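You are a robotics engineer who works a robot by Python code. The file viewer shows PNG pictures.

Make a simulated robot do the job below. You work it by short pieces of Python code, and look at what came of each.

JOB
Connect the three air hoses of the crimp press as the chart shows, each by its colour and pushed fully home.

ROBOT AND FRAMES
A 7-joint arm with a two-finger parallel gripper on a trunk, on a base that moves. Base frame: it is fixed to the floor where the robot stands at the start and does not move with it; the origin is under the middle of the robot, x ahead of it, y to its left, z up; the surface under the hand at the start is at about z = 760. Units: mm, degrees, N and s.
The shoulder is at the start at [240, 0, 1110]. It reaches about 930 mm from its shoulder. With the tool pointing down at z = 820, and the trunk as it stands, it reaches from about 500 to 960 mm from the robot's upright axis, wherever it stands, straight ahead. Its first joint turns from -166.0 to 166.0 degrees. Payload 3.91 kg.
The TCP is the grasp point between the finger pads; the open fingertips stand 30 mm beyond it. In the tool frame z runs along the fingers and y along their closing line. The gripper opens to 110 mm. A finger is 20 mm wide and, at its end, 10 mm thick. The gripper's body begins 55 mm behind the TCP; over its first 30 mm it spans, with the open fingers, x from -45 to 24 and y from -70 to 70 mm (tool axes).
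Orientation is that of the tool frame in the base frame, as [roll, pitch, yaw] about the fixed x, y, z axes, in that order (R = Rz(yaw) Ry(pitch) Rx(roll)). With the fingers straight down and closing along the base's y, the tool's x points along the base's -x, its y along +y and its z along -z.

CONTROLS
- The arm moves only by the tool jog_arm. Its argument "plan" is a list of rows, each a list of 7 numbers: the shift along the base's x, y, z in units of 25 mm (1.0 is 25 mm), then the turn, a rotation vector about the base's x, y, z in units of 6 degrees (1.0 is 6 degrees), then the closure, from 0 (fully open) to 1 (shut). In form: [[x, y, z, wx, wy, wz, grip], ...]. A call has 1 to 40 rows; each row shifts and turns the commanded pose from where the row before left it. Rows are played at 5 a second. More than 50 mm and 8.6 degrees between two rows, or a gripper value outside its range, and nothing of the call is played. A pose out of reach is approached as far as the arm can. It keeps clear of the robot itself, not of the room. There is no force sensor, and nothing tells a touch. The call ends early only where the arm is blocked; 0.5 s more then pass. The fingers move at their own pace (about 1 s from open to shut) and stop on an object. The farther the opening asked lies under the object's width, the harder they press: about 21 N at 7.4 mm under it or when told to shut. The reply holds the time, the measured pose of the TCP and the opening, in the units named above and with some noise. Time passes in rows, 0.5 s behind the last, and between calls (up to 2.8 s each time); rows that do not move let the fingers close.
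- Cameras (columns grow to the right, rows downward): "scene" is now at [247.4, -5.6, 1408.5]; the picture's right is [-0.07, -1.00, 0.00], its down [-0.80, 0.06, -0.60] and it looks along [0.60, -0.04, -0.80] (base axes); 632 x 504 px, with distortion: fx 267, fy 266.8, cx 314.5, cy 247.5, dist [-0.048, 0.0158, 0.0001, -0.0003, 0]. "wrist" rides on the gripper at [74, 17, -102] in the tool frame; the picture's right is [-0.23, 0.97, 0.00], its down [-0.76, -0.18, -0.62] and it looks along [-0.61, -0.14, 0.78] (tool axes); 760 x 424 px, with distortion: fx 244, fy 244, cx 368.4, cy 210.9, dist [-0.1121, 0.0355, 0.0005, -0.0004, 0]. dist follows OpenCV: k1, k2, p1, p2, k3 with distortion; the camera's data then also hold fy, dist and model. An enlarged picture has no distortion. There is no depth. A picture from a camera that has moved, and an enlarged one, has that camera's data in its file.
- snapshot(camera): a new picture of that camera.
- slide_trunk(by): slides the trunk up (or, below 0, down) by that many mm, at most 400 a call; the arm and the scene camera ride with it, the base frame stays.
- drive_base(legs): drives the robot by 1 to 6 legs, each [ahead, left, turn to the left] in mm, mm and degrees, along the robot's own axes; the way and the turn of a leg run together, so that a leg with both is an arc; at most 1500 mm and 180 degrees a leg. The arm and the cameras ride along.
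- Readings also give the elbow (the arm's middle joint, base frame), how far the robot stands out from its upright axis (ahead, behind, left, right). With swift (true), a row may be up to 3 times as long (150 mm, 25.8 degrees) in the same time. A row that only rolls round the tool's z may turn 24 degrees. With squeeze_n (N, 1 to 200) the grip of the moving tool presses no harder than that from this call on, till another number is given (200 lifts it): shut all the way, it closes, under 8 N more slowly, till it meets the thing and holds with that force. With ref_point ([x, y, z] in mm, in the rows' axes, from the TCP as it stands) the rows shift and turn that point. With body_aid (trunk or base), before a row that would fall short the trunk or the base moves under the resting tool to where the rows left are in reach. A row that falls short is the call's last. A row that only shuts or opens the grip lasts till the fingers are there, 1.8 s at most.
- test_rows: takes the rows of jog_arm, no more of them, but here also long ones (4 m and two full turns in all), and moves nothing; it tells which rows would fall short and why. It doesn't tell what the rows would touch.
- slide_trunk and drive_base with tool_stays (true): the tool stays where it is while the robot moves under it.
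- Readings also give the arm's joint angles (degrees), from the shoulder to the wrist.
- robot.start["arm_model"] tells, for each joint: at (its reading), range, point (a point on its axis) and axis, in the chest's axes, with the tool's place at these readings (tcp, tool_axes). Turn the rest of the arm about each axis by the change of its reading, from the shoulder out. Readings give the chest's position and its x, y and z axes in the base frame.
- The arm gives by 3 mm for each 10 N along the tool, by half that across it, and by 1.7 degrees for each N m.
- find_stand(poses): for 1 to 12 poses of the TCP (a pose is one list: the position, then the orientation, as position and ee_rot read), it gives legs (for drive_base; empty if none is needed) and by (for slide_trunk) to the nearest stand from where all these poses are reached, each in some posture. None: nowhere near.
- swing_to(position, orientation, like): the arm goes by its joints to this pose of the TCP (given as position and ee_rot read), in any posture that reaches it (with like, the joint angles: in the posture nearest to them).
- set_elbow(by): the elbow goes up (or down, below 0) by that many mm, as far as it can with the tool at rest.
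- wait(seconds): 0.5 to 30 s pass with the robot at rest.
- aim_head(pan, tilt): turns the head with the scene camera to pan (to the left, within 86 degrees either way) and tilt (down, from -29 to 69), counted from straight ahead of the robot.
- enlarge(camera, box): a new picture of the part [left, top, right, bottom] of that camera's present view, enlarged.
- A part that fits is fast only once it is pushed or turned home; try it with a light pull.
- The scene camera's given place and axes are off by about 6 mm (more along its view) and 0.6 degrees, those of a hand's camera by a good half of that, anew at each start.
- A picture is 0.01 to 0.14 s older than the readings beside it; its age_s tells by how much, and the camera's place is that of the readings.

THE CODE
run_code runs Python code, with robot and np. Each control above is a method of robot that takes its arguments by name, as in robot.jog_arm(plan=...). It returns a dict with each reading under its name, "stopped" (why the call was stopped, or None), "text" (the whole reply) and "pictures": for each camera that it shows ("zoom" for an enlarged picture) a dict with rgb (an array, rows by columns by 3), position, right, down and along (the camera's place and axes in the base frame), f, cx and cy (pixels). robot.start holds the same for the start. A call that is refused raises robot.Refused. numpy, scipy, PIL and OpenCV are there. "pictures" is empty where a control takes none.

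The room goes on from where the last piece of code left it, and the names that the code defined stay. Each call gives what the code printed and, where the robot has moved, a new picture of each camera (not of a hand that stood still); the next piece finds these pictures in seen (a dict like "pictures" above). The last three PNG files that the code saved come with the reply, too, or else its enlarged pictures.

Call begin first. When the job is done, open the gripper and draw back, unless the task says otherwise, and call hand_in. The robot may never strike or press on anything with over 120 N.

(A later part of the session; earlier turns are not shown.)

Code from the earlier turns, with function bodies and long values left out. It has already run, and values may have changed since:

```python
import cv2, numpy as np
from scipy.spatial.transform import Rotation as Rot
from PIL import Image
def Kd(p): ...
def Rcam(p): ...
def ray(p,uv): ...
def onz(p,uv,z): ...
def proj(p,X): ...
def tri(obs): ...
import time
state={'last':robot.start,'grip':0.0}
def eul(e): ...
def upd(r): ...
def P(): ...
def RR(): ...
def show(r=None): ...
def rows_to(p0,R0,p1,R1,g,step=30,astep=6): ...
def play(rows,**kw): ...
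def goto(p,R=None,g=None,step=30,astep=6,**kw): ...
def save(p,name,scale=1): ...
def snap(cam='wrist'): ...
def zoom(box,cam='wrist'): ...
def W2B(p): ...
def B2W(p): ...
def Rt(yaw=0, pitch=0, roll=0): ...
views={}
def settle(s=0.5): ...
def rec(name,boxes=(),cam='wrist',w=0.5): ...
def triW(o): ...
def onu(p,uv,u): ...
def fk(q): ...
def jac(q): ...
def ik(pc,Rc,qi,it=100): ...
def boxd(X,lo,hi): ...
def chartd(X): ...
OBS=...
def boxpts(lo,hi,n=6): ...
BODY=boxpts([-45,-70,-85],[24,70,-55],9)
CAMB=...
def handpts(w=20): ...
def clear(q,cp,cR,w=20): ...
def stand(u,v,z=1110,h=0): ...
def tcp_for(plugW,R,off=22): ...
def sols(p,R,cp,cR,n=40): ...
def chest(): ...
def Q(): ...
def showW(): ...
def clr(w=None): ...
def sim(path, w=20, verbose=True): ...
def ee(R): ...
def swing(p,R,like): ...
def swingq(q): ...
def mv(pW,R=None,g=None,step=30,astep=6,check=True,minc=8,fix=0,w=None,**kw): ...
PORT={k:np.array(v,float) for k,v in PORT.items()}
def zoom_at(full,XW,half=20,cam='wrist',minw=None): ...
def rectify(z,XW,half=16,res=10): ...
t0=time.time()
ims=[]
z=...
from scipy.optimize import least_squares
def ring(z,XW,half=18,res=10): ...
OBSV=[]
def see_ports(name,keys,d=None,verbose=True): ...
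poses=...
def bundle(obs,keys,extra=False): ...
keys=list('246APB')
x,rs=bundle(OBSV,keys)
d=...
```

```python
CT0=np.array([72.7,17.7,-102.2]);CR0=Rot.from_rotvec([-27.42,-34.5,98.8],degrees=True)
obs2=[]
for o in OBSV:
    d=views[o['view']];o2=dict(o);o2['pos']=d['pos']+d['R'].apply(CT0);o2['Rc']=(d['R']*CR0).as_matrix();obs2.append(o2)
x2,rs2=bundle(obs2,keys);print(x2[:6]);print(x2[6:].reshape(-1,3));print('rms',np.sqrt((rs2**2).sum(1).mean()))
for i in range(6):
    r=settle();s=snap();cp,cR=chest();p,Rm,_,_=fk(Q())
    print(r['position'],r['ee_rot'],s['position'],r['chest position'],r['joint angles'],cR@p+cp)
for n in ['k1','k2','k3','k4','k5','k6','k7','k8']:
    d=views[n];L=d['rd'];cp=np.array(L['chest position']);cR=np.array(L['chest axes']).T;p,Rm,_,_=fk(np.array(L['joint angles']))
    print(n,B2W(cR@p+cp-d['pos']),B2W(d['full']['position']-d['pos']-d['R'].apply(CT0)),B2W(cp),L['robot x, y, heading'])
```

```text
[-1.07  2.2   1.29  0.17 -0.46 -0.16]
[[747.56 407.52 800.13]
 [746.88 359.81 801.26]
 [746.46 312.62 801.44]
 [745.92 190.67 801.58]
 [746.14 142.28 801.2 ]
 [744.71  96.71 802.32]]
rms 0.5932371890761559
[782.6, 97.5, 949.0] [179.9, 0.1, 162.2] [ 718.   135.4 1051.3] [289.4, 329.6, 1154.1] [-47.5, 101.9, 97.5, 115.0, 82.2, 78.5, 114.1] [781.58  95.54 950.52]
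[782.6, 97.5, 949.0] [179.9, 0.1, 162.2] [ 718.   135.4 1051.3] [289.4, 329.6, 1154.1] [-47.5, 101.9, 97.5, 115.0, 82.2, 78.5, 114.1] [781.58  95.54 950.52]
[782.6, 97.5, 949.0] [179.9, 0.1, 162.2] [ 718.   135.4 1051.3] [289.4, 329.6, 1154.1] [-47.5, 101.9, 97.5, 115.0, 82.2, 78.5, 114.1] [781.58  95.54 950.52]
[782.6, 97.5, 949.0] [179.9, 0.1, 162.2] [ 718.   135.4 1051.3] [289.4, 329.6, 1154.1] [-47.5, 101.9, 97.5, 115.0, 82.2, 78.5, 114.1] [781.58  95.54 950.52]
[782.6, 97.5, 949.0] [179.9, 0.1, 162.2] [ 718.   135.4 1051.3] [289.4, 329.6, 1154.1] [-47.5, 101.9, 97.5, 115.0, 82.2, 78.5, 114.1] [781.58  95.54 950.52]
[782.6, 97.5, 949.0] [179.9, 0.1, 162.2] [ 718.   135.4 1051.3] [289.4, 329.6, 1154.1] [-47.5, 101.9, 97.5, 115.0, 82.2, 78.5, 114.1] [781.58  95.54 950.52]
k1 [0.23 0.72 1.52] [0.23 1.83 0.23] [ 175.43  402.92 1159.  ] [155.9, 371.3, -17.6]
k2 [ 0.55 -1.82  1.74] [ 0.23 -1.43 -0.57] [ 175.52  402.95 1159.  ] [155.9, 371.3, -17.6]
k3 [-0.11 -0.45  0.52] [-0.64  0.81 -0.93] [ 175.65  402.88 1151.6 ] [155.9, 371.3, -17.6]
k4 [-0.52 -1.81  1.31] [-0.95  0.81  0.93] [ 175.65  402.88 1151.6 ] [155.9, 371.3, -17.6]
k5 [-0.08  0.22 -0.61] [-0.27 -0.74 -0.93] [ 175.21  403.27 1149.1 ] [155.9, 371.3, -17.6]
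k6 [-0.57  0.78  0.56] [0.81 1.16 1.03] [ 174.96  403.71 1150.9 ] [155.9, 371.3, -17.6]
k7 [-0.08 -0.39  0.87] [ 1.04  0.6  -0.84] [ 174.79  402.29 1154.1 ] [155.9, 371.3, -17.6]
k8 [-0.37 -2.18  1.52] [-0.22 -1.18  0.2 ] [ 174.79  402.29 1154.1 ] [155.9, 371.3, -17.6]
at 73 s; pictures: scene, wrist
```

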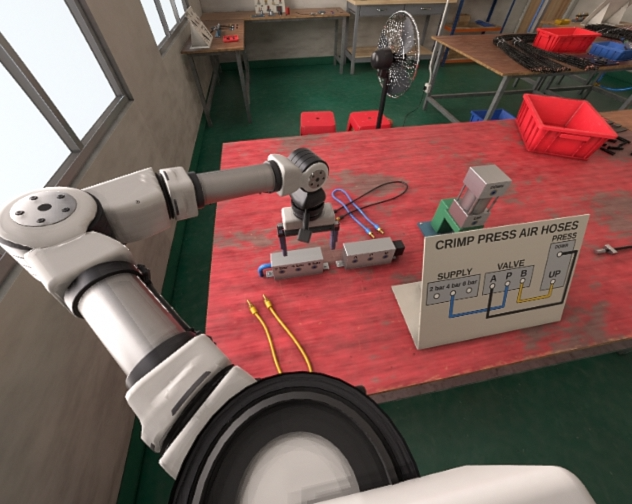

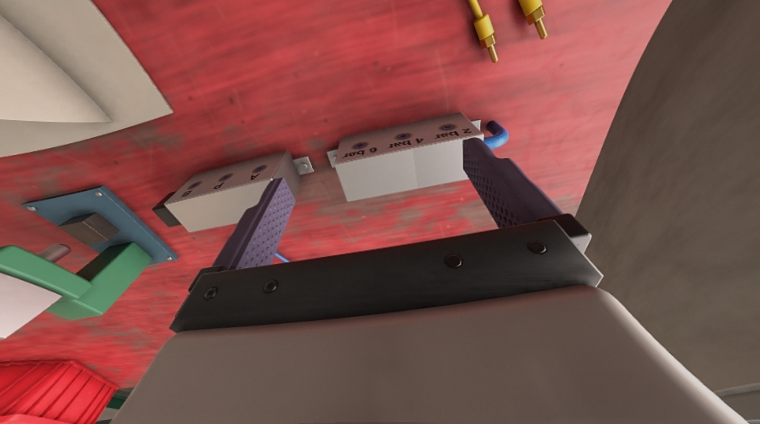

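```python
def toolpose(d):
    # average of TCP reading, camera place and joint FK -> (pos,R) in base frame
    L=d['rd'];cp=np.array(L['chest position']);cR=np.array(L['chest axes']).T;p,Rm,_,_=fk(np.array(L['joint angles']))
    Rc=Rot.from_matrix(Rcam(d['full']))*CR0.inv()
    R=Rot.concatenate([d['R'],Rc,Rot.from_matrix(cR@Rm)]).mean()
    ps=[d['pos'],d['full']['position']-R.apply(CT0),cR@p+cp-np.array([-0.2,-0.5,0.9])]
    return np.mean(ps,0),R
names=['k1','k2','k3','k4','k5','k6','k7','k8']
TP={n:toolpose(views[n]) for n in names}
def model(x):
    u,v4,vP,z,a,sp=x[6:12]
    pos={'2':v4+sp,'4':v4,'6':v4-sp,'A':vP+sp,'P':vP,'B':vP-sp}
    return {k:np.array([u+a*(v-250)/1000,v,z]) for k,v in pos.items()}
def res(x,raw=False):
    ct=CT0+x[:3];cr=CR0*Rot.from_rotvec(x[3:6],degrees=True);M=model(x);out=[]
    for o in OBSV:
        i=names.index(o['view']);p,R=TP[o['view']];dx=x[12+6*i:18+6*i]
        R=Rot.from_rotvec(dx[3:],degrees=True)*R;c=p+dx[:3]+R.apply(ct);v=(R*cr).apply(o['dir']);e=W2B(M[o['k']])-c;out.append(e-v*(e@v))
    if raw: return np.array(out)
    pr=x[12:].reshape(-1,6)/np.array([.5,.5,.5,.08,.08,.08])
    return np.r_[np.ravel(out)/0.08,x[:3]/2.5,x[3:6]/0.3,pr.ravel()]
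f=least_squares(res,np.r_[np.zeros(6),746,362,143,800,0,48,np.zeros(48)])
x=f.x;print(x[:6],x[6:12]);print(x[12:].reshape(-1,6));print(np.sqrt((res(x,True)**2).sum(1).mean()))
print('sd',np.sqrt(np.diag(np.linalg.inv(f.jac.T@f.jac)))[:12])
CT=CT0+x[:3];CR=CR0*Rot.from_rotvec(x[3:6],degrees=True);print(CT,model(x))
full=views['k8']['full']
zl=zoom([230,160,330,240]);zr=zoom([440,125,560,205])
def projT(p,XT):
    K,d=Kd(p);c=CR.inv().apply(np.atleast_2d(XT)-CT)
    return cv2.projectPoints(c,np.zeros(3),np.zeros(3),K,d)[0][:,0]
def rayT(p,uv):
    o,v=ray(p,uv);return CT,CR.apply(Rcam(p).T@v)
def onT(p,uv,ax,val):
    o,v=rayT(p,uv);return o+v*(val-o[ax])/v[ax]
for z,s_,nm in [(zl,-1,'x.png'),(zr,1,'y.png')]:
    im=z['rgb'].copy()
    for a in [-10,10]:
        uv=projT(z,[[a,55*s_,30],[a,55*s_,-30]]);cv2.line(im,tuple(np.int32(uv[0])),tuple(np.int32(uv[1])),(0,255,0),1)
    uv=projT(z,[[-10,55*s_,30],[10,55*s_,30]]);cv2.line(im,tuple(np.int32(uv[0])),tuple(np.int32(uv[1])),(0,255,0),1)
    Image.fromarray(im).save(nm)
```

```text
[ 0.15 -2.57 -0.73  0.02 -0.11 -0.17] [746.46 360.45 141.36 799.55   3.1   47.85]
[[ 0.01  0.09 -0.12  0.01  0.   -0.  ]
 [-0.16  0.    0.23 -0.02  0.   -0.  ]
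 [-0.2  -0.02 -0.13 -0.    0.01  0.06]
 [-0.2  -0.04 -0.02 -0.    0.01 -0.  ]
 [-0.27 -0.24 -0.22  0.01  0.01 -0.02]
 [ 0.02  0.06  0.35 -0.01 -0.   -0.03]
 [ 0.45 -0.06  0.2  -0.02 -0.02  0.01]
 [ 0.34  0.2  -0.3   0.02 -0.02 -0.02]]
0.024246348544803988
sd [0.76 0.56 0.72 0.09 0.1  0.11 0.59 0.52 1.   0.77 2.42 0.23]
[  72.85   15.13 -102.93] {'2': array([746.95, 408.29, 799.55]), '4': array([746.8 , 360.45, 799.55]), '6': array([746.65, 312.6 , 799.55]), 'A': array([746.27, 189.21, 799.55]), 'P': array([746.12, 141.36, 799.55]), 'B': array([745.97,  93.51, 799.55])}
at 73 s; pictures: x.png, y.png
```

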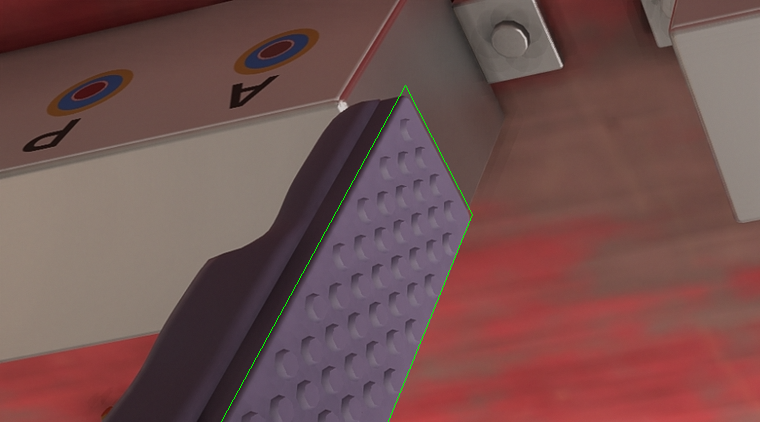

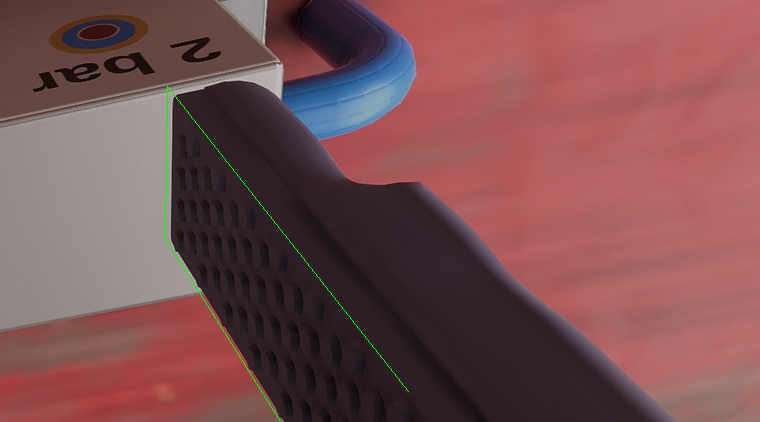

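```python
PORT.update(model(x))
for k in ['UP','DOWN']: PORT[k]=PORT[k]+np.array([-1,-3.5,0])
def corr(p,tp):
    # picture with calibrated camera pose
    q=dict(p);Rm=(tp[1]*CR).as_matrix();q['position']=tp[0]+tp[1].apply(CT);q['right'],q['down'],q['along']=Rm.T;return q
def rec(name,w=0.6):
    if w: settle(w)
    d={'full':snap(),'pos':P(),'R':RR(),'rd':state['last']}
    d['tp']=toolpose(d);d['raw']=d['full'];d['full']=corr(d['full'],d['tp'])
    views[name]=d;state['view']=d
    return d
_zoom=zoom
def zoom(box,cam='wrist'):
    z=_zoom(box,cam)
    return corr(z,state['view']['tp']) if cam=='wrist' else z
mv([715,260,960],Rt(0,0,-40));mv([712,170,930],Rt(0,0,-80));d=rec('r1');showW();print(clr())
save(d['full'],'x.png',2)
```

```text
t 77.2 W [711.24 170.8  928.1 ] rotW [ -0.58 -80.    -0.77] w 110.1 q [-58.5  48.1  90.9 108.8  65.1  48.7 154.7] elbW [446.81 614.92 912.7 ] chz 1154.1 
{'upper': ('table', 95), 'fore': ('supply', 82), 'wrist': ('supply', 71), 'body': ('valve', 41), 'cam': ('supply', 111), 'fing': ('valve', 38)}
at 77 s; pictures: scene, wrist, x.png
```

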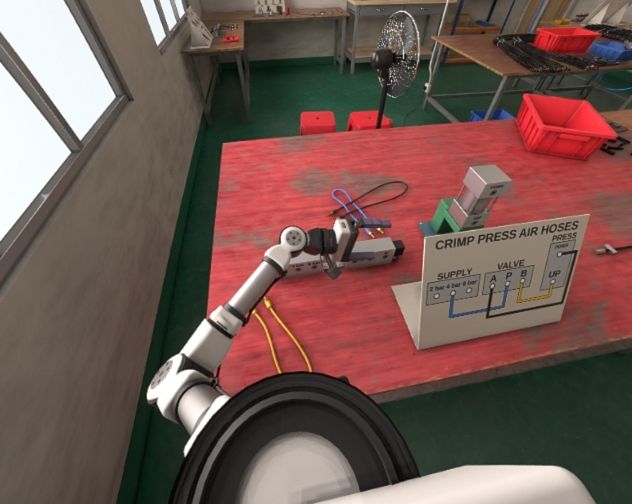

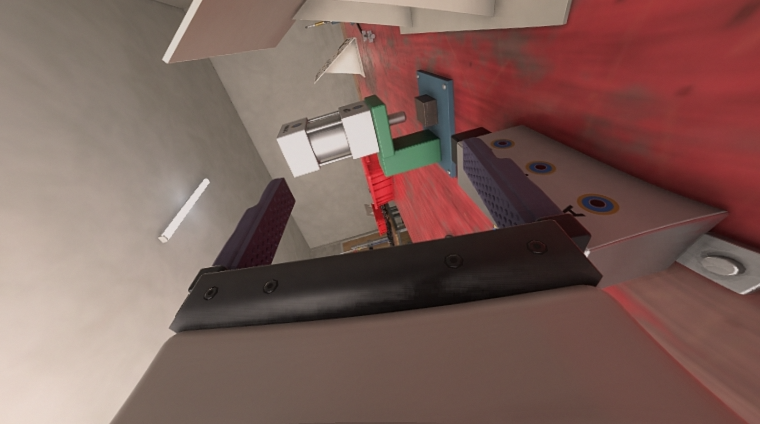

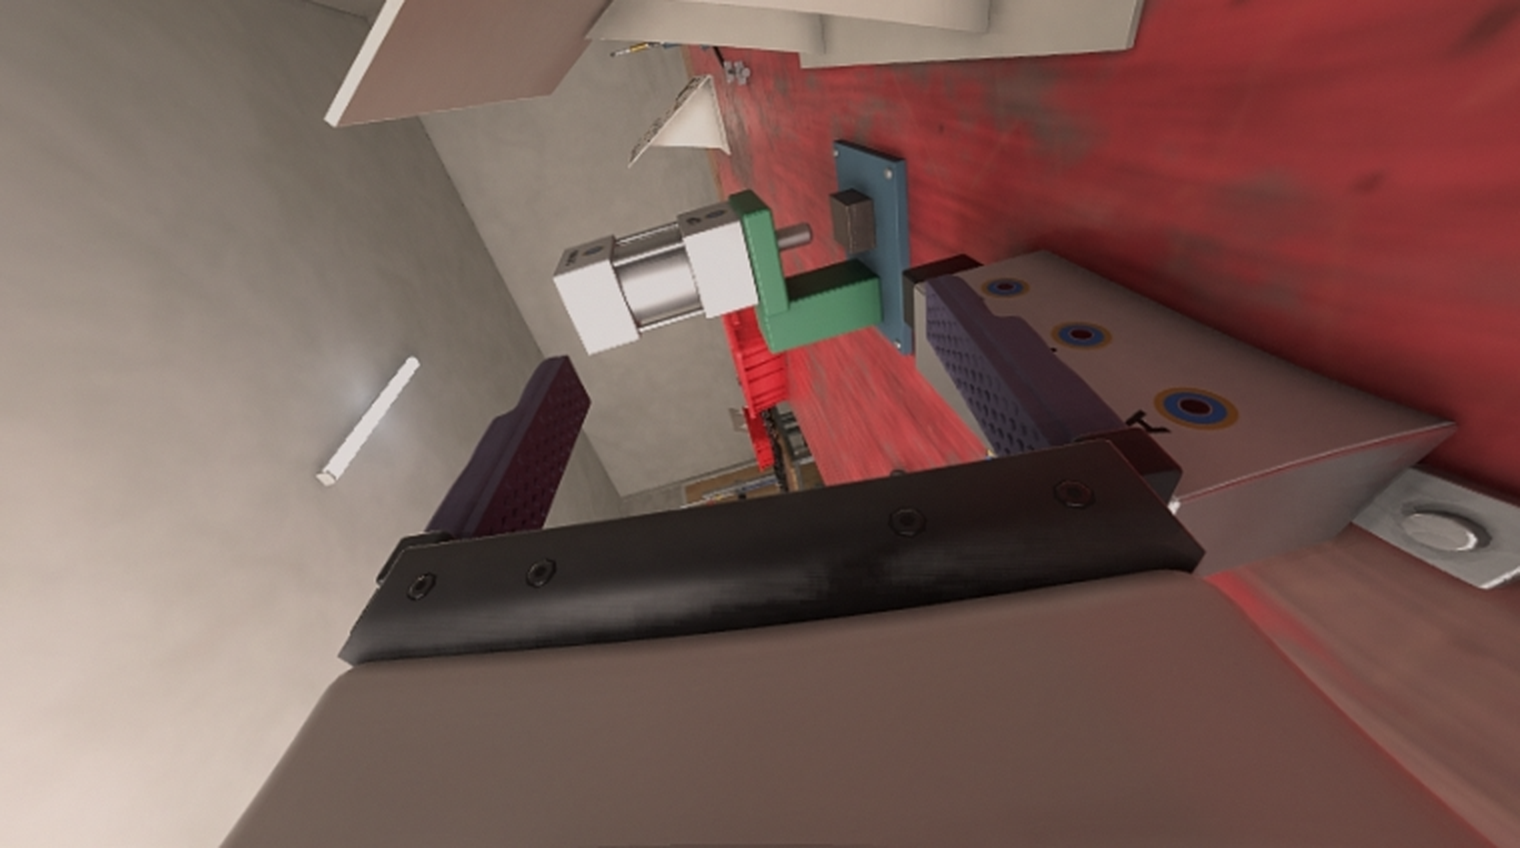

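```python
zs=zoom([270,195,400,299],'scene')
def overlay(z,XB,col=(0,255,0)):
    im=z['rgb'].copy()
    for uv in proj(z,XB): cv2.circle(im,(int(round(uv[0])),int(round(uv[1]))),1,col,-1)
    return im
tp=views['r1']['tp']
Image.fromarray(np.hstack([zs['rgb'],overlay(zs,tp[0]+tp[1].apply(np.r_[CAMB,BODY[::5],[[0,0,0]]]))])).save('x.png')
mv([680,170,940],Rt(-35,0,-80));d=rec('r2');showW();print(clr())
save(d['full'],'y.png',2)
```

```text
t 79.4 W [679.79 170.26 939.9 ] rotW [ -1.74 -80.1  -36.72] w 110.1 q [-40.4  52.6  78.9  91.4  49.2  82.8 169. ] elbW [519.39 566.81 936.7 ] chz 1150.4 
{'upper': ('table', 119), 'fore': ('supply', 81), 'wrist': ('supply', 80), 'body': ('valve', 50), 'cam': ('supply', 93), 'fing': ('chart', 55)}
at 79 s; pictures: scene, wrist, x.png, y.png
```

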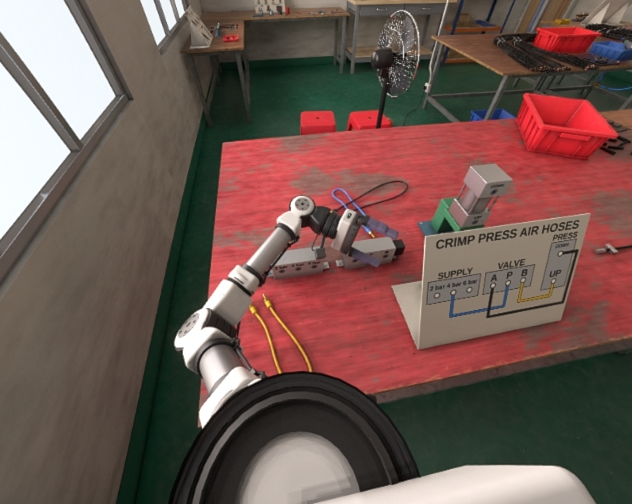

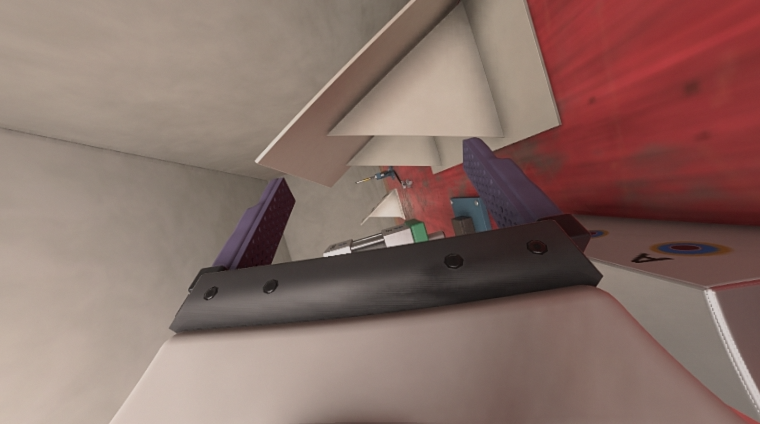

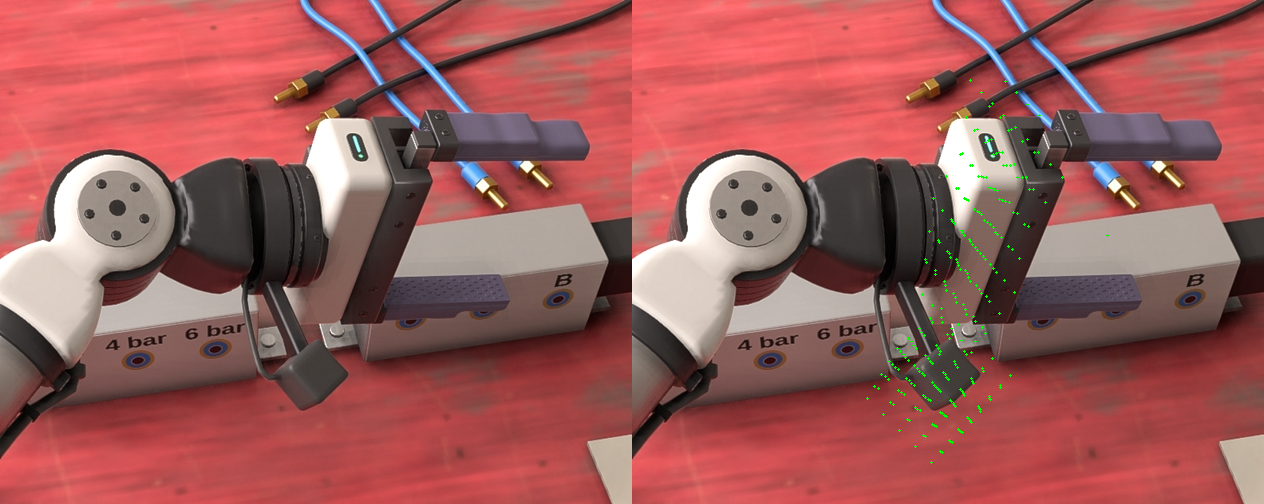

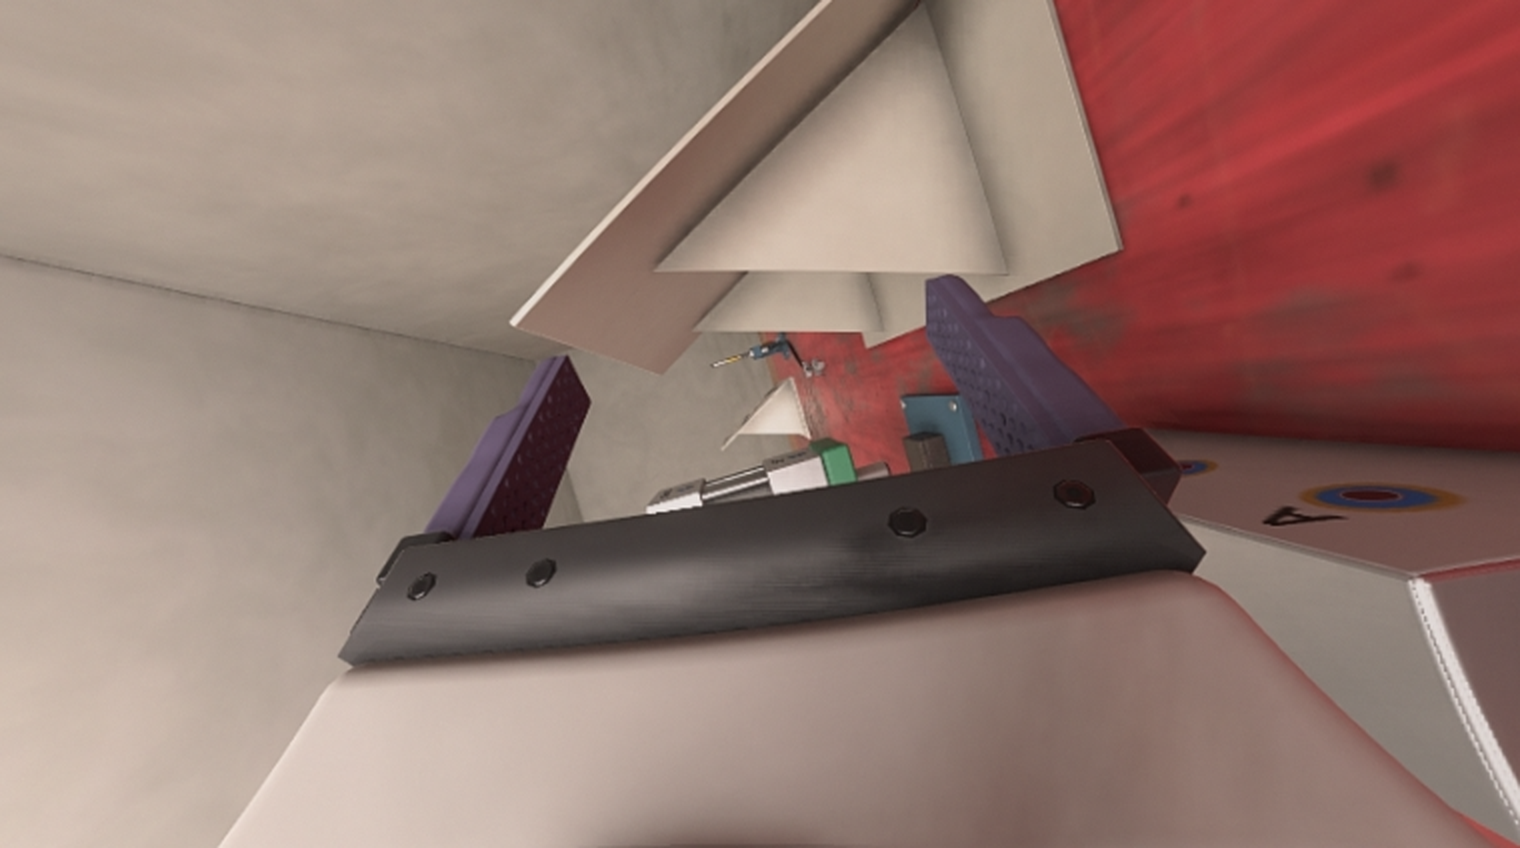

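```python
def onW(p,uv,ax,val):
    o,v=ray(p,uv);o=B2W(o);v=B2W(v);return o+v*(val-o[ax])/v[ax]
f2=views['r2']['full'];f1=views['r1']['full']
a=onW(f2,(1007/2,274/2),2,764);print('rib1 foot',a,'top',onW(f2,(655/2,269/2),1,a[1]))
a=onW(f2,(884/2,332/2),2,764);print('rib2 foot',a,'top',onW(f2,(694/2,331/2),1,a[1]))
print('foot corner',triW([(f2,(1122/2,250/2)),(f1,(1133/2,48/2))]),'TL',triW([(f2,(516/2,326/2)),(f1,(336/2,126/2))]),'TR',onW(f2,(662/2,374/2),2,1021))
print('rib1 foot',triW([(f2,(1007/2,274/2)),(f1,(988/2,31/2))]))
```

```text
rib1 foot [652.67  12.94 764.  ] top [592.92  12.94 965.81]
rib2 foot [ 653.06 -235.63  764.  ] top [ 593.87 -235.63  964.15]
foot corner (array([663.86,  92.73, 757.9 ]), [0.2, 0.2]) TL (array([ 623.47,   95.42, 1022.54]), [0.3, 0.3]) TR [ 621.2  -313.74 1021.  ]
rib1 foot (array([652.08,   7.26, 760.11]), [0.3, 0.3])
at 79 s; pictures: none, as the robot has not moved
```

```python
for k,uv in [('4',(137,359)),('6',(213,349)),('B',(558,299))]: print(k,proj(zs,W2B(PORT[k]))[0],uv)
# correct scene cam by a small rotation
def fixcam(z,pairs):
    Rm=Rcam(z)
    def mk(x):
        q=dict(z);M=Rm@Rot.from_rotvec(x[:3],degrees=True).as_matrix();q['right'],q['down'],q['along']=M.T;q['position']=z['position']+Rm@x[3:];return q
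    f=least_squares(lambda x:np.r_[np.ravel([proj(mk(x),X)[0]-uv for X,uv in pairs])/1.5,x[:3]/0.6,x[3:]/6],np.zeros(6));print(f.x,f.fun[:-6]);return mk(f.x),f.x
tp=views['r1']['tp'];TB=lambda X:tp[0]+tp[1].apply(X)
zs2,sx=fixcam(zs,[(W2B(PORT[k]),uv) for k,uv in [('4',(137,359)),('6',(213,349)),('B',(558,299))]]+[(TB([10,55,30]),(509,302)),(TB([-10,55,30]),(503,275))])
def onTool(z,uv,ax,val,tp):
    o,v=ray(z,uv);o=tp[1].inv().apply(o-tp[0]);v=tp[1].inv().apply(v);return o+v*(val-o[ax])/v[ax]
for uv in [(316,339),(349,372),(311,403),(278,374),(305,411),(262,372),(248,300)]: print(uv,onTool(zs2,uv,1,0,tp),onTool(zs2,uv,1,30,tp))
for uv in [(322,118),(372,118),(400,118),(432,170),(385,185),(345,185),(305,165)]: print('body',uv,onTool(zs2,uv,1,-70,tp))
save(zs,'x.png',2)
zs3=zoom([270,185,400,289],'scene');save(zs3,'y.png',2)
```

```text
4 [130.79 367.81] (137, 359)
6 [206.74 356.91] (213, 349)
B [542.  308.8] (558, 299)
[-0.36 -0.48 -0.06  1.6   1.28 13.49] [ 0.28  0.21  1.08 -0.42 -1.19  0.63  1.52 -0.08 -1.69 -0.26]
(316, 339) [  71.26    0.   -111.95] [  49.22   30.   -100.03]
(349, 372) [  91.12    0.   -100.2 ] [ 70.34  30.   -87.54]
(311, 403) [ 107.34    0.   -122.47] [  87.59   30.   -111.22]
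(278, 374) [  90.5     0.   -134.72] [  69.69   30.   -124.24]
(305, 411) [ 111.5     0.   -126.25] [  92.01   30.   -115.23]
(262, 372) [  89.      0.   -142.11] [  68.08   30.   -132.1 ]
(248, 300) [  46.43    0.   -140.8 ] [  22.81   30.   -130.72]
body (322, 118) [  -7.15  -70.   -107.53]
body (372, 118) [ -7.31 -70.   -82.32]
body (400, 118) [ -7.41 -70.   -67.98]
body (432, 170) [ 27.61 -70.   -61.63]
body (385, 185) [ 37.   -70.   -87.39]
body (345, 185) [  36.8   -70.   -106.62]
body (305, 165) [  24.01  -70.   -122.81]
at 79 s; pictures: x.png, y.png
```

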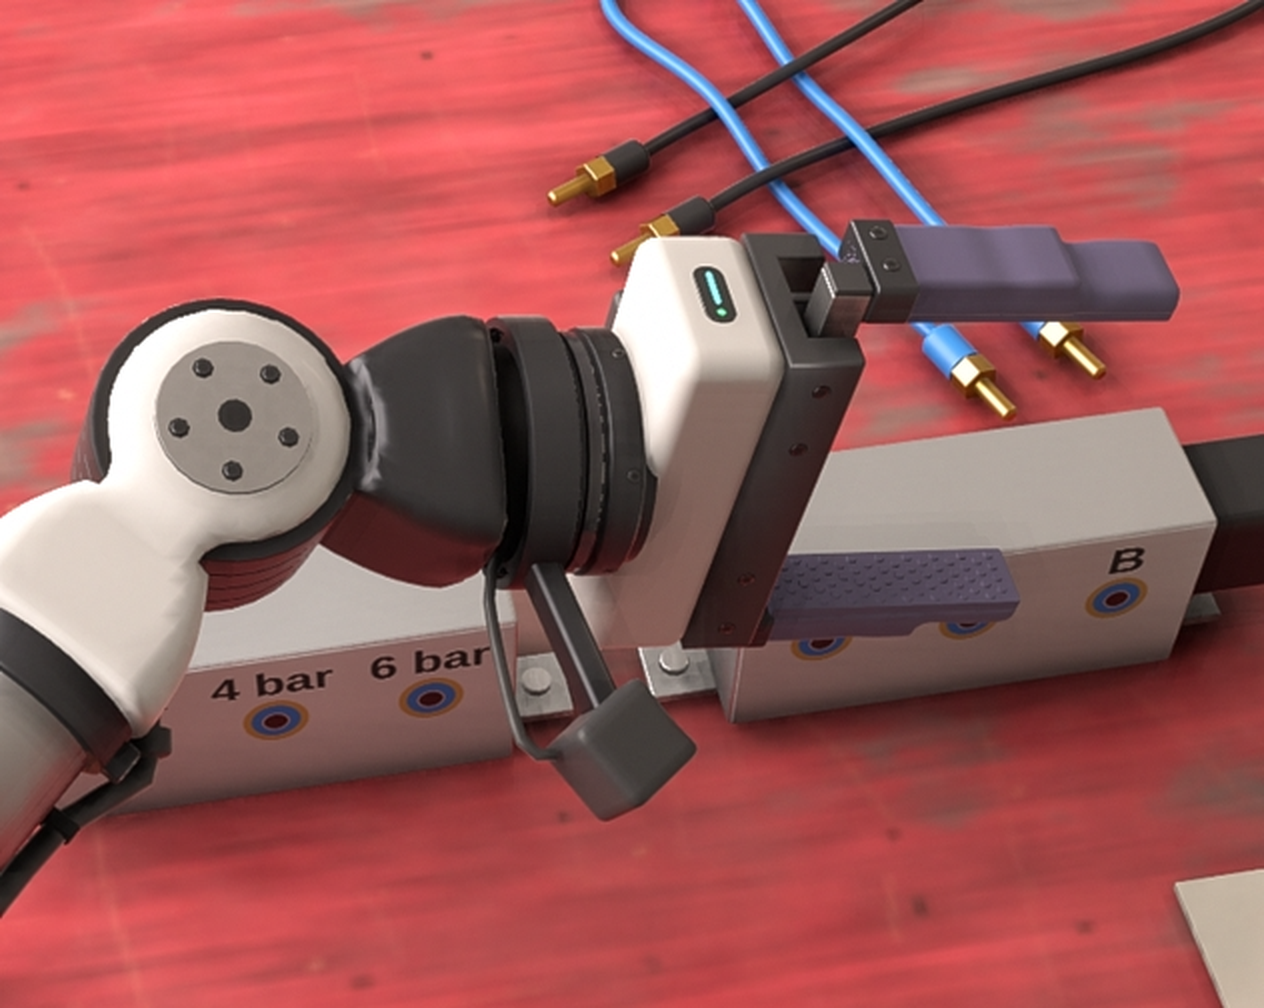

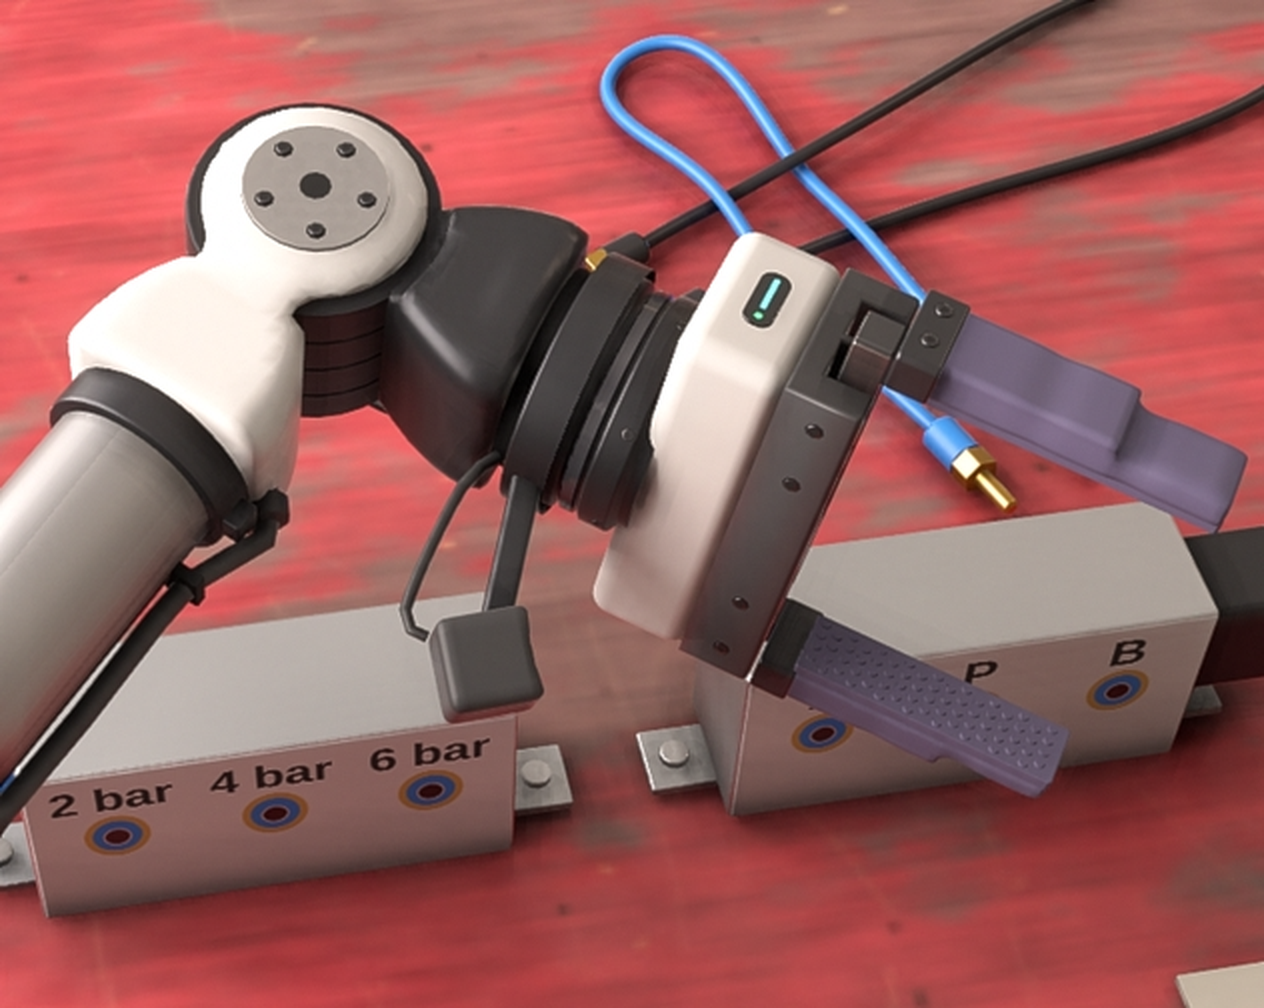

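```python
CAMB=CT+boxpts([-22,-14,-30],[22,14,2],5)@CR.as_matrix().T
BODY=boxpts([-45,-70,-85],[24,70,-55],9);BODY2=boxpts([-35,-70,-120],[30,70,-85],7)
def ribd(X):
    a=np.array([653,762.]);b=np.array([593,966.]);n=np.array([204,60.]);n/=np.linalg.norm(n)
    d=np.maximum((X[:,[0,2]]-a)@n,0);dz=np.maximum(X[:,2]-966,0)
    dv=np.minimum(np.maximum(abs(X[:,1]-9)-4,0),np.maximum(abs(X[:,1]+237)-4,0))
    du=np.maximum(470+(X[:,2]-762)*0.58-X[:,0],0)
    return np.sqrt(d**2+dz**2+dv**2+du**2)
OBS['rib']=ribd
def chartd(X):
    a=np.array([472,762.]);b=np.array([624,1023.]);ab=b-a
    Y=X[:,[0,2]];t=np.clip((Y-a)@ab/(ab@ab),0,1);d2=np.linalg.norm(Y-a-t[:,None]*ab,axis=1)
    dv=np.maximum(np.maximum(-326-X[:,1],X[:,1]-97),0)
    return np.hypot(d2,dv)
OBS['chart']=chartd
OBS['foot']=lambda X:boxd(X,[470,-326,750],[664,96,763.5])
OBS['press']=lambda X:np.minimum(np.minimum(boxd(X,[745,-198,870],[822,-121,1043]),boxd(X,[745,-205,850],[880,-113,870])),np.minimum(boxd(X,[815,-200,760],[880,-113,870]),boxd(X,[724,-230,760],[895,-86,770])))
OBS['valve']=lambda X:boxd(X,[746,36,760],[797,216,832]);OBS['supply']=lambda X:boxd(X,[746,286,760],[797,466,832])
OBS['table']=lambda X:boxd(X,[400,-2000,700],[1664,631,760])
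def handpts(w=20):
    f=[]
    for s in (1,-1):
        f+=[boxpts([-10,w/2,5],[10,w/2+10,30],4)*[1,s,1],boxpts([-10,w/2,-55],[10,w/2+16,5],5)*[1,s,1]]
    return {'body':np.r_[BODY,BODY2],'cam':CAMB,'fing':np.vstack(f)}
def G(w): return float(np.clip(1-w/110,0,1))
mv([700,260,950],Rt(0,0,-50));mv([660,420,900],Rt(10,0,0));mv([640,450,840],Rt(24),g=G(40))
d=rec('y1');showW()
z1=zoom_at(d['full'],np.array([678,463,768]),30)
mv([650,490,825],Rt(50,0,-20));d=rec('y2');showW()
z2=zoom_at(d['full'],np.array([678,463,768]),30)
save(z1,'x.png',2);save(z2,'y.png',2)
```

```text
t 85.5 W [639.48 450.24 841.7 ] rotW [ 0.  -0.2 23.9] w 40.1 q [-70.8  89.4 105.8 128.2 100.4  77.9  97.3] elbW [ 425.42  730.94 1129.2 ] chz 1141.1 
t 87.7 W [649.8  491.36 824.9 ] rotW [  0.  -19.8  49.8] w 40.1 q [-89.1  81.  107.5 130.1 109.7  63.   86. ] elbW [ 311.33  757.85 1075.7 ] chz 1141.1
at 88 s; pictures: scene, wrist, x.png, y.png
```

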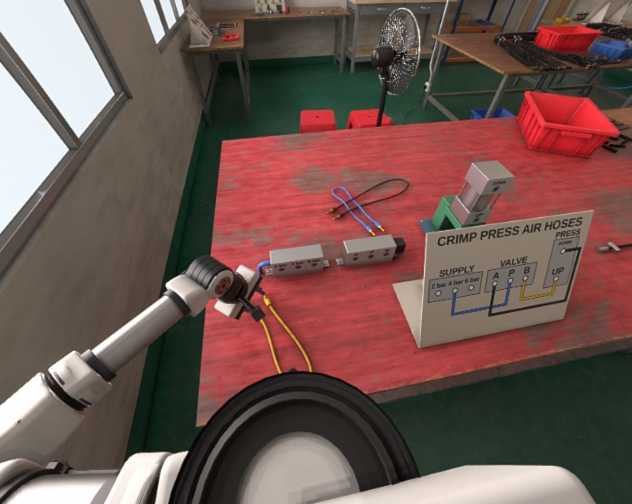

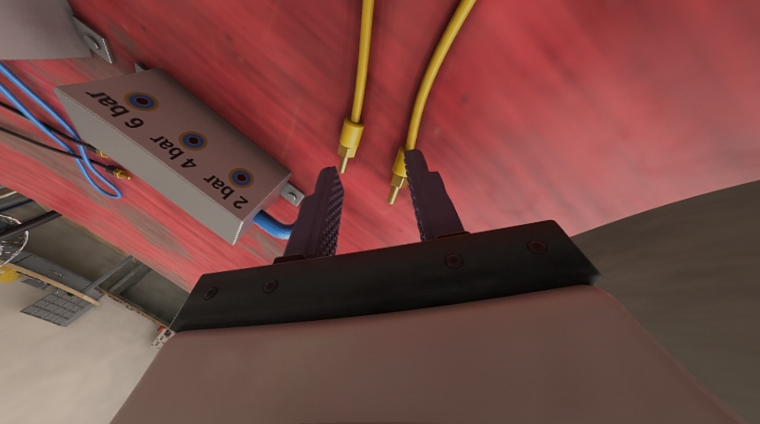

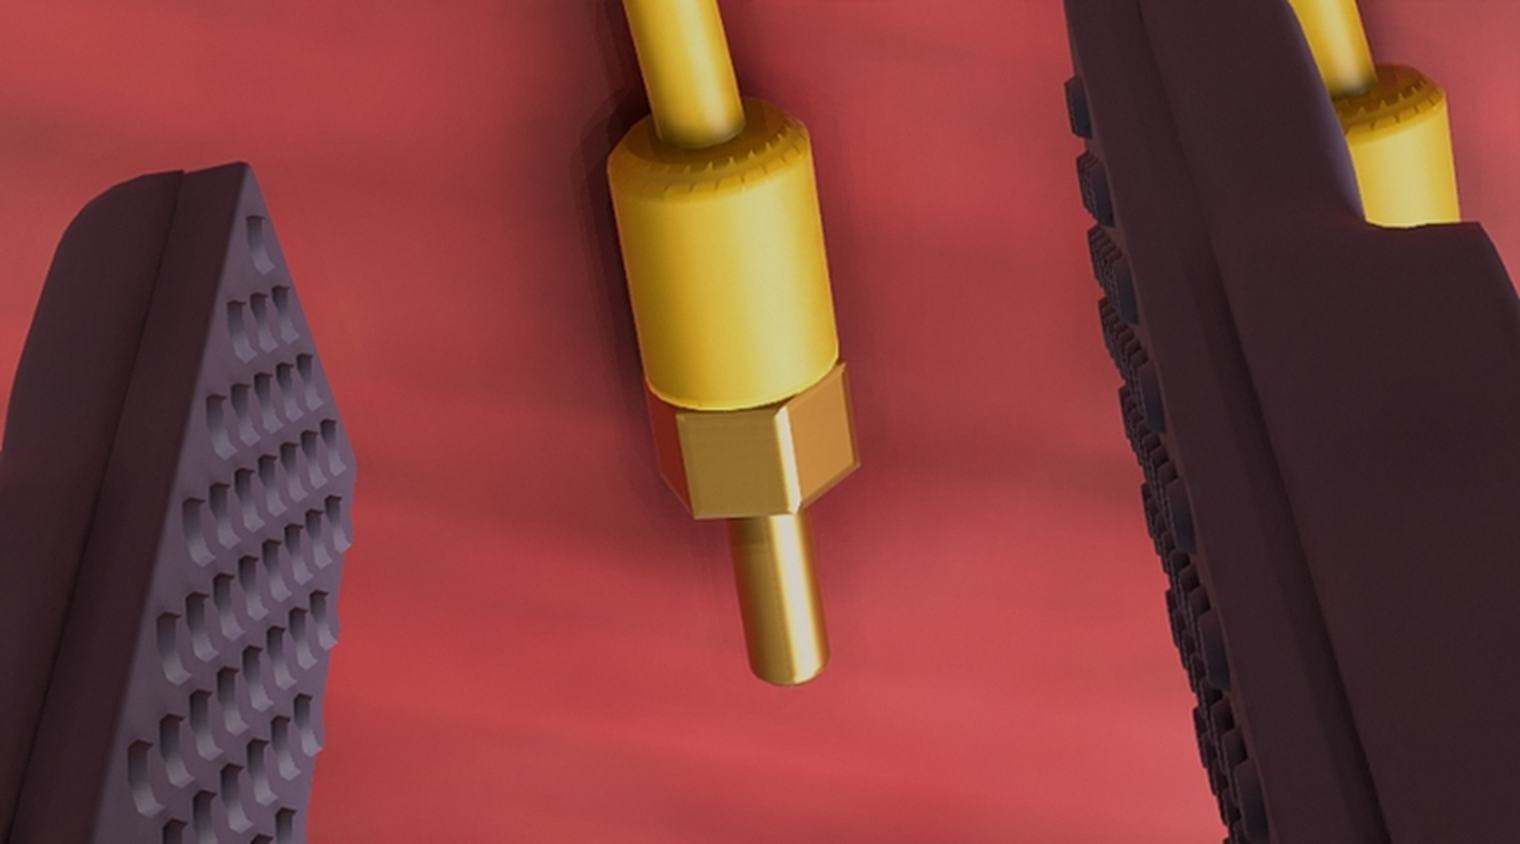

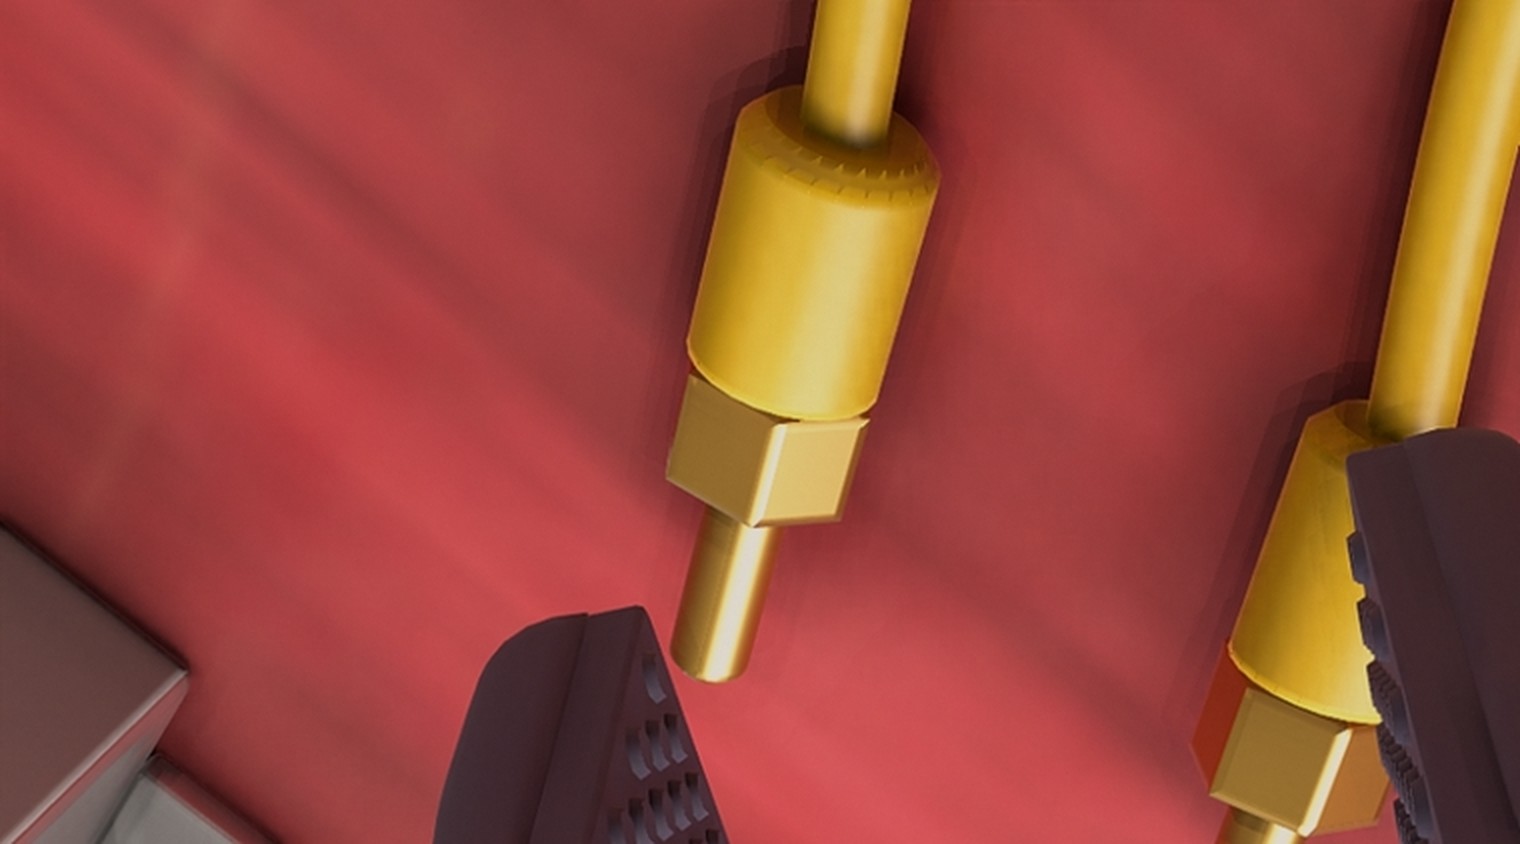

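```python
H=lambda uv:((uv[0]+0.5)/2-0.5,(uv[1]+0.5)/2-0.5)
prs=[((680,413),(691,373)),((783,412),(785,422)),((845,362),(869,418)),((696,519),(667,478)),((800,512),(755,526)),((859,464),(840,520)),((700,125),(848,128)),((790,660),(711,658))]
for a,b in prs: print(triW([(z1,H(a)),(z2,H(b))]))
def linedist(z,uv,X,dv):
    o,v=ray(z,uv);o=B2W(o);v=B2W(v);n=np.cross(v,dv);n/=np.linalg.norm(n);return abs((X-o)@n)
sil={'stem':[(z1,(730,525)),(z1,(749,655)),(z1,(812,515)),(z1,(830,655)),(z2,(707,515)),(z2,(672,650)),(z2,(781,530)),(z2,(751,660))],
 'slv':[(z1,(609,170)),(z1,(644,375)),(z1,(809,135)),(z1,(838,350)),(z2,(735,125)),(z2,(688,340)),(z2,(939,180)),(z2,(877,395))]}
def frame(yaw,pit,roll=0): return Rot.from_euler('ZYX',[yaw,-pit,roll],degrees=True)
def resp(x):
    X=x[:3];Fm=frame(*x[3:6]);dv=Fm.apply([1,0,0]);rs,rv,Rh,Lh=x[6:10];out=[]
    for k,r in (('stem',rs),('slv',rv)):
        out+=[linedist(z,H(uv),X,dv)-r for z,uv in sil[k]]
    for i,(a,b) in enumerate(prs[:6]):
        ang=np.radians([120,60,0][i%3]);Y=X+Fm.apply([-Lh if i<3 else 0,Rh*np.cos(ang),Rh*np.sin(ang)])
        out+=list((proj(z1,W2B(Y))[0]-H(a))*0.1)+list((proj(z2,W2B(Y))[0]-H(b))*0.1)
    return np.array(out)
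f=least_squares(resp,[682,465,768,24,0,0,3,7.5,8,9]);print(f.x,np.abs(f.fun).max());xp=f.x
def circ(x0,r,n=40):
    a=np.linspace(0,2*np.pi,n);return np.stack([np.full(n,x0),r*np.cos(a),r*np.sin(a)],1)
def draw(z,curves,s=2,projf=None):
    im=cv2.resize(z['rgb'],None,fx=s,fy=s,interpolation=cv2.INTER_CUBIC)
    for c in curves:
        uv=(projf or proj)(z,c);uv=(uv+0.5)*s-0.5
        cv2.polylines(im,[np.int32(np.round(uv*16))],False,(0,255,0),1,cv2.LINE_AA,4)
    return im
Fm=frame(*xp[3:6]);T=lambda c:W2B(xp[:3]+Fm.apply(c))
cs=[T(circ(18,xp[6])),T(circ(0,xp[8],7)),T(circ(-xp[9],xp[8],7)),T(circ(-26,xp[7])),T(circ(-28,3))]
Image.fromarray(np.hstack([draw(z1,cs)[:,500:1000],draw(z2,cs)[:,550:1050]])).save('x.png')
```

```text
(array([674.98, 456.52, 772.66]), [0.1, 0.1])
(array([673.9 , 463.66, 771.69]), [0.3, 0.3])
(array([671.66, 467.9 , 767.64]), [0.1, 0.1])
(array([683.85, 459.47, 772.36]), [0.1, 0.1])
(array([680.8 , 466.44, 773.85]), [0.1, 0.1])
(array([679.74, 470.88, 768.17]), [0.0, 0.0])
(array([658.06, 454.66, 762.75]), [0.2, 0.2])
(array([699.26, 470.16, 767.05]), [0.0, 0.0])
[682.39 464.09 766.8   20.37   3.9    9.02   3.     6.98   7.41   8.62] 0.2517911629507936
at 88 s; pictures: x.png
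```

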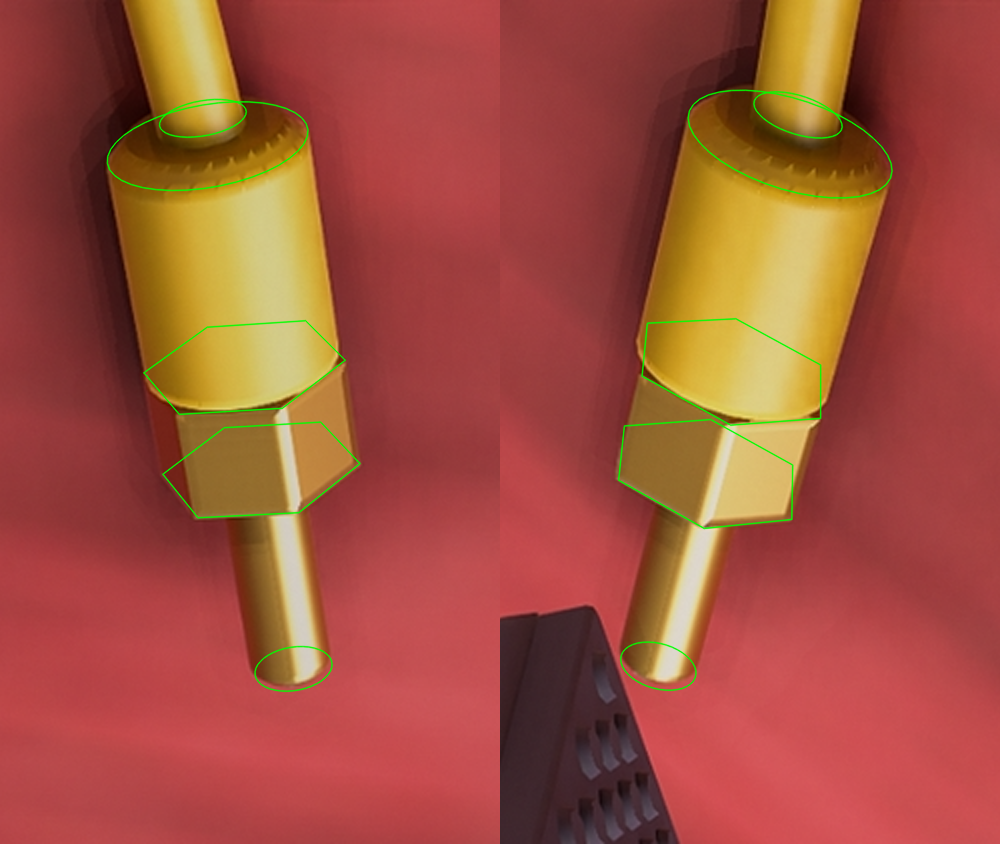

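```python
def plug_pose(hexW,R,hx=-14,hz=24.5):
    return B2W(W2B(hexW)-R.apply([hx,0,hz]))
def RtP(yaw,pitch=0,roll=0): return Rt(yaw,pitch,roll)
def plugcurves(hexT,dirT):
    dirT=np.array(dirT,float);dirT/=np.linalg.norm(dirT);a=np.cross([0,1,0],dirT);a/=np.linalg.norm(a);b=np.cross(dirT,a);M=np.stack([dirT,a,b],1)
    return [np.array(hexT)+c@M.T for c in [circ(17.5,3),circ(0,7),circ(-25,7),circ(-26,3)]]
def zoomT(XT,half=25):
    tp=state['view']['tp'];return zoom_at(state['view']['full'],B2W(tp[0]+tp[1].apply(XT)),half)
def toT(XW):
    tp=state['view']['tp'];return tp[1].inv().apply(W2B(XW)-tp[0])
def nudge(dW,R=None,g=None,step=10,**kw):
    # relative move from the pose as it stands
    if g is not None: state['grip']=g
    rv=np.zeros(3) if R is None else (R*RR().inv()).as_rotvec(degrees=True)
    d=W2B(dW);n=int(max(1,np.ceil(np.linalg.norm(d)/step),np.ceil(np.linalg.norm(rv)/5)))
    return play([list(d/n/25)+list(rv/n/6)+[state['grip']]]*n,**kw)
Rg=Rt(20.4,3);pg=plug_pose(xp[:3],Rg);print(pg)
mv(pg+[0,0,25],Rg,g=G(34));d=rec('g0');showW();print(B2W(d['tp'][0]))
nudge(pg+[0,0,3]-B2W(d['tp'][0]),Rg);d=rec('g1');showW();print(B2W(d['tp'][0]))
z=zoomT([-8,0,24],25)
Image.fromarray(draw(z,plugcurves([-14,0,27.5],[-1,0,0]),projf=projT)).save('x.png')
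```

```text
[668.09 458.76 790.54]
t 89.8 W [667.67 457.29 814.8 ] rotW [-2.8  -0.3  20.59] w 34.5 q [-68.3  88.9 109.3 123.2 104.6  73.7 101.8] elbW [ 441.82  723.71 1120.  ] chz 1141.2 
[667.59 457.76 814.66]
t 91.4 W [667.7  459.82 793.  ] rotW [-3.1   0.2  20.61] w 34.5 q [-67.7  87.5 112.1 122.  107.5  72.4 101.4] elbW [ 443.12  723.91 1110.1 ] chz 1141.1 
[666.87 459.36 792.59]
at 91 s; pictures: scene, wrist, x.png
```

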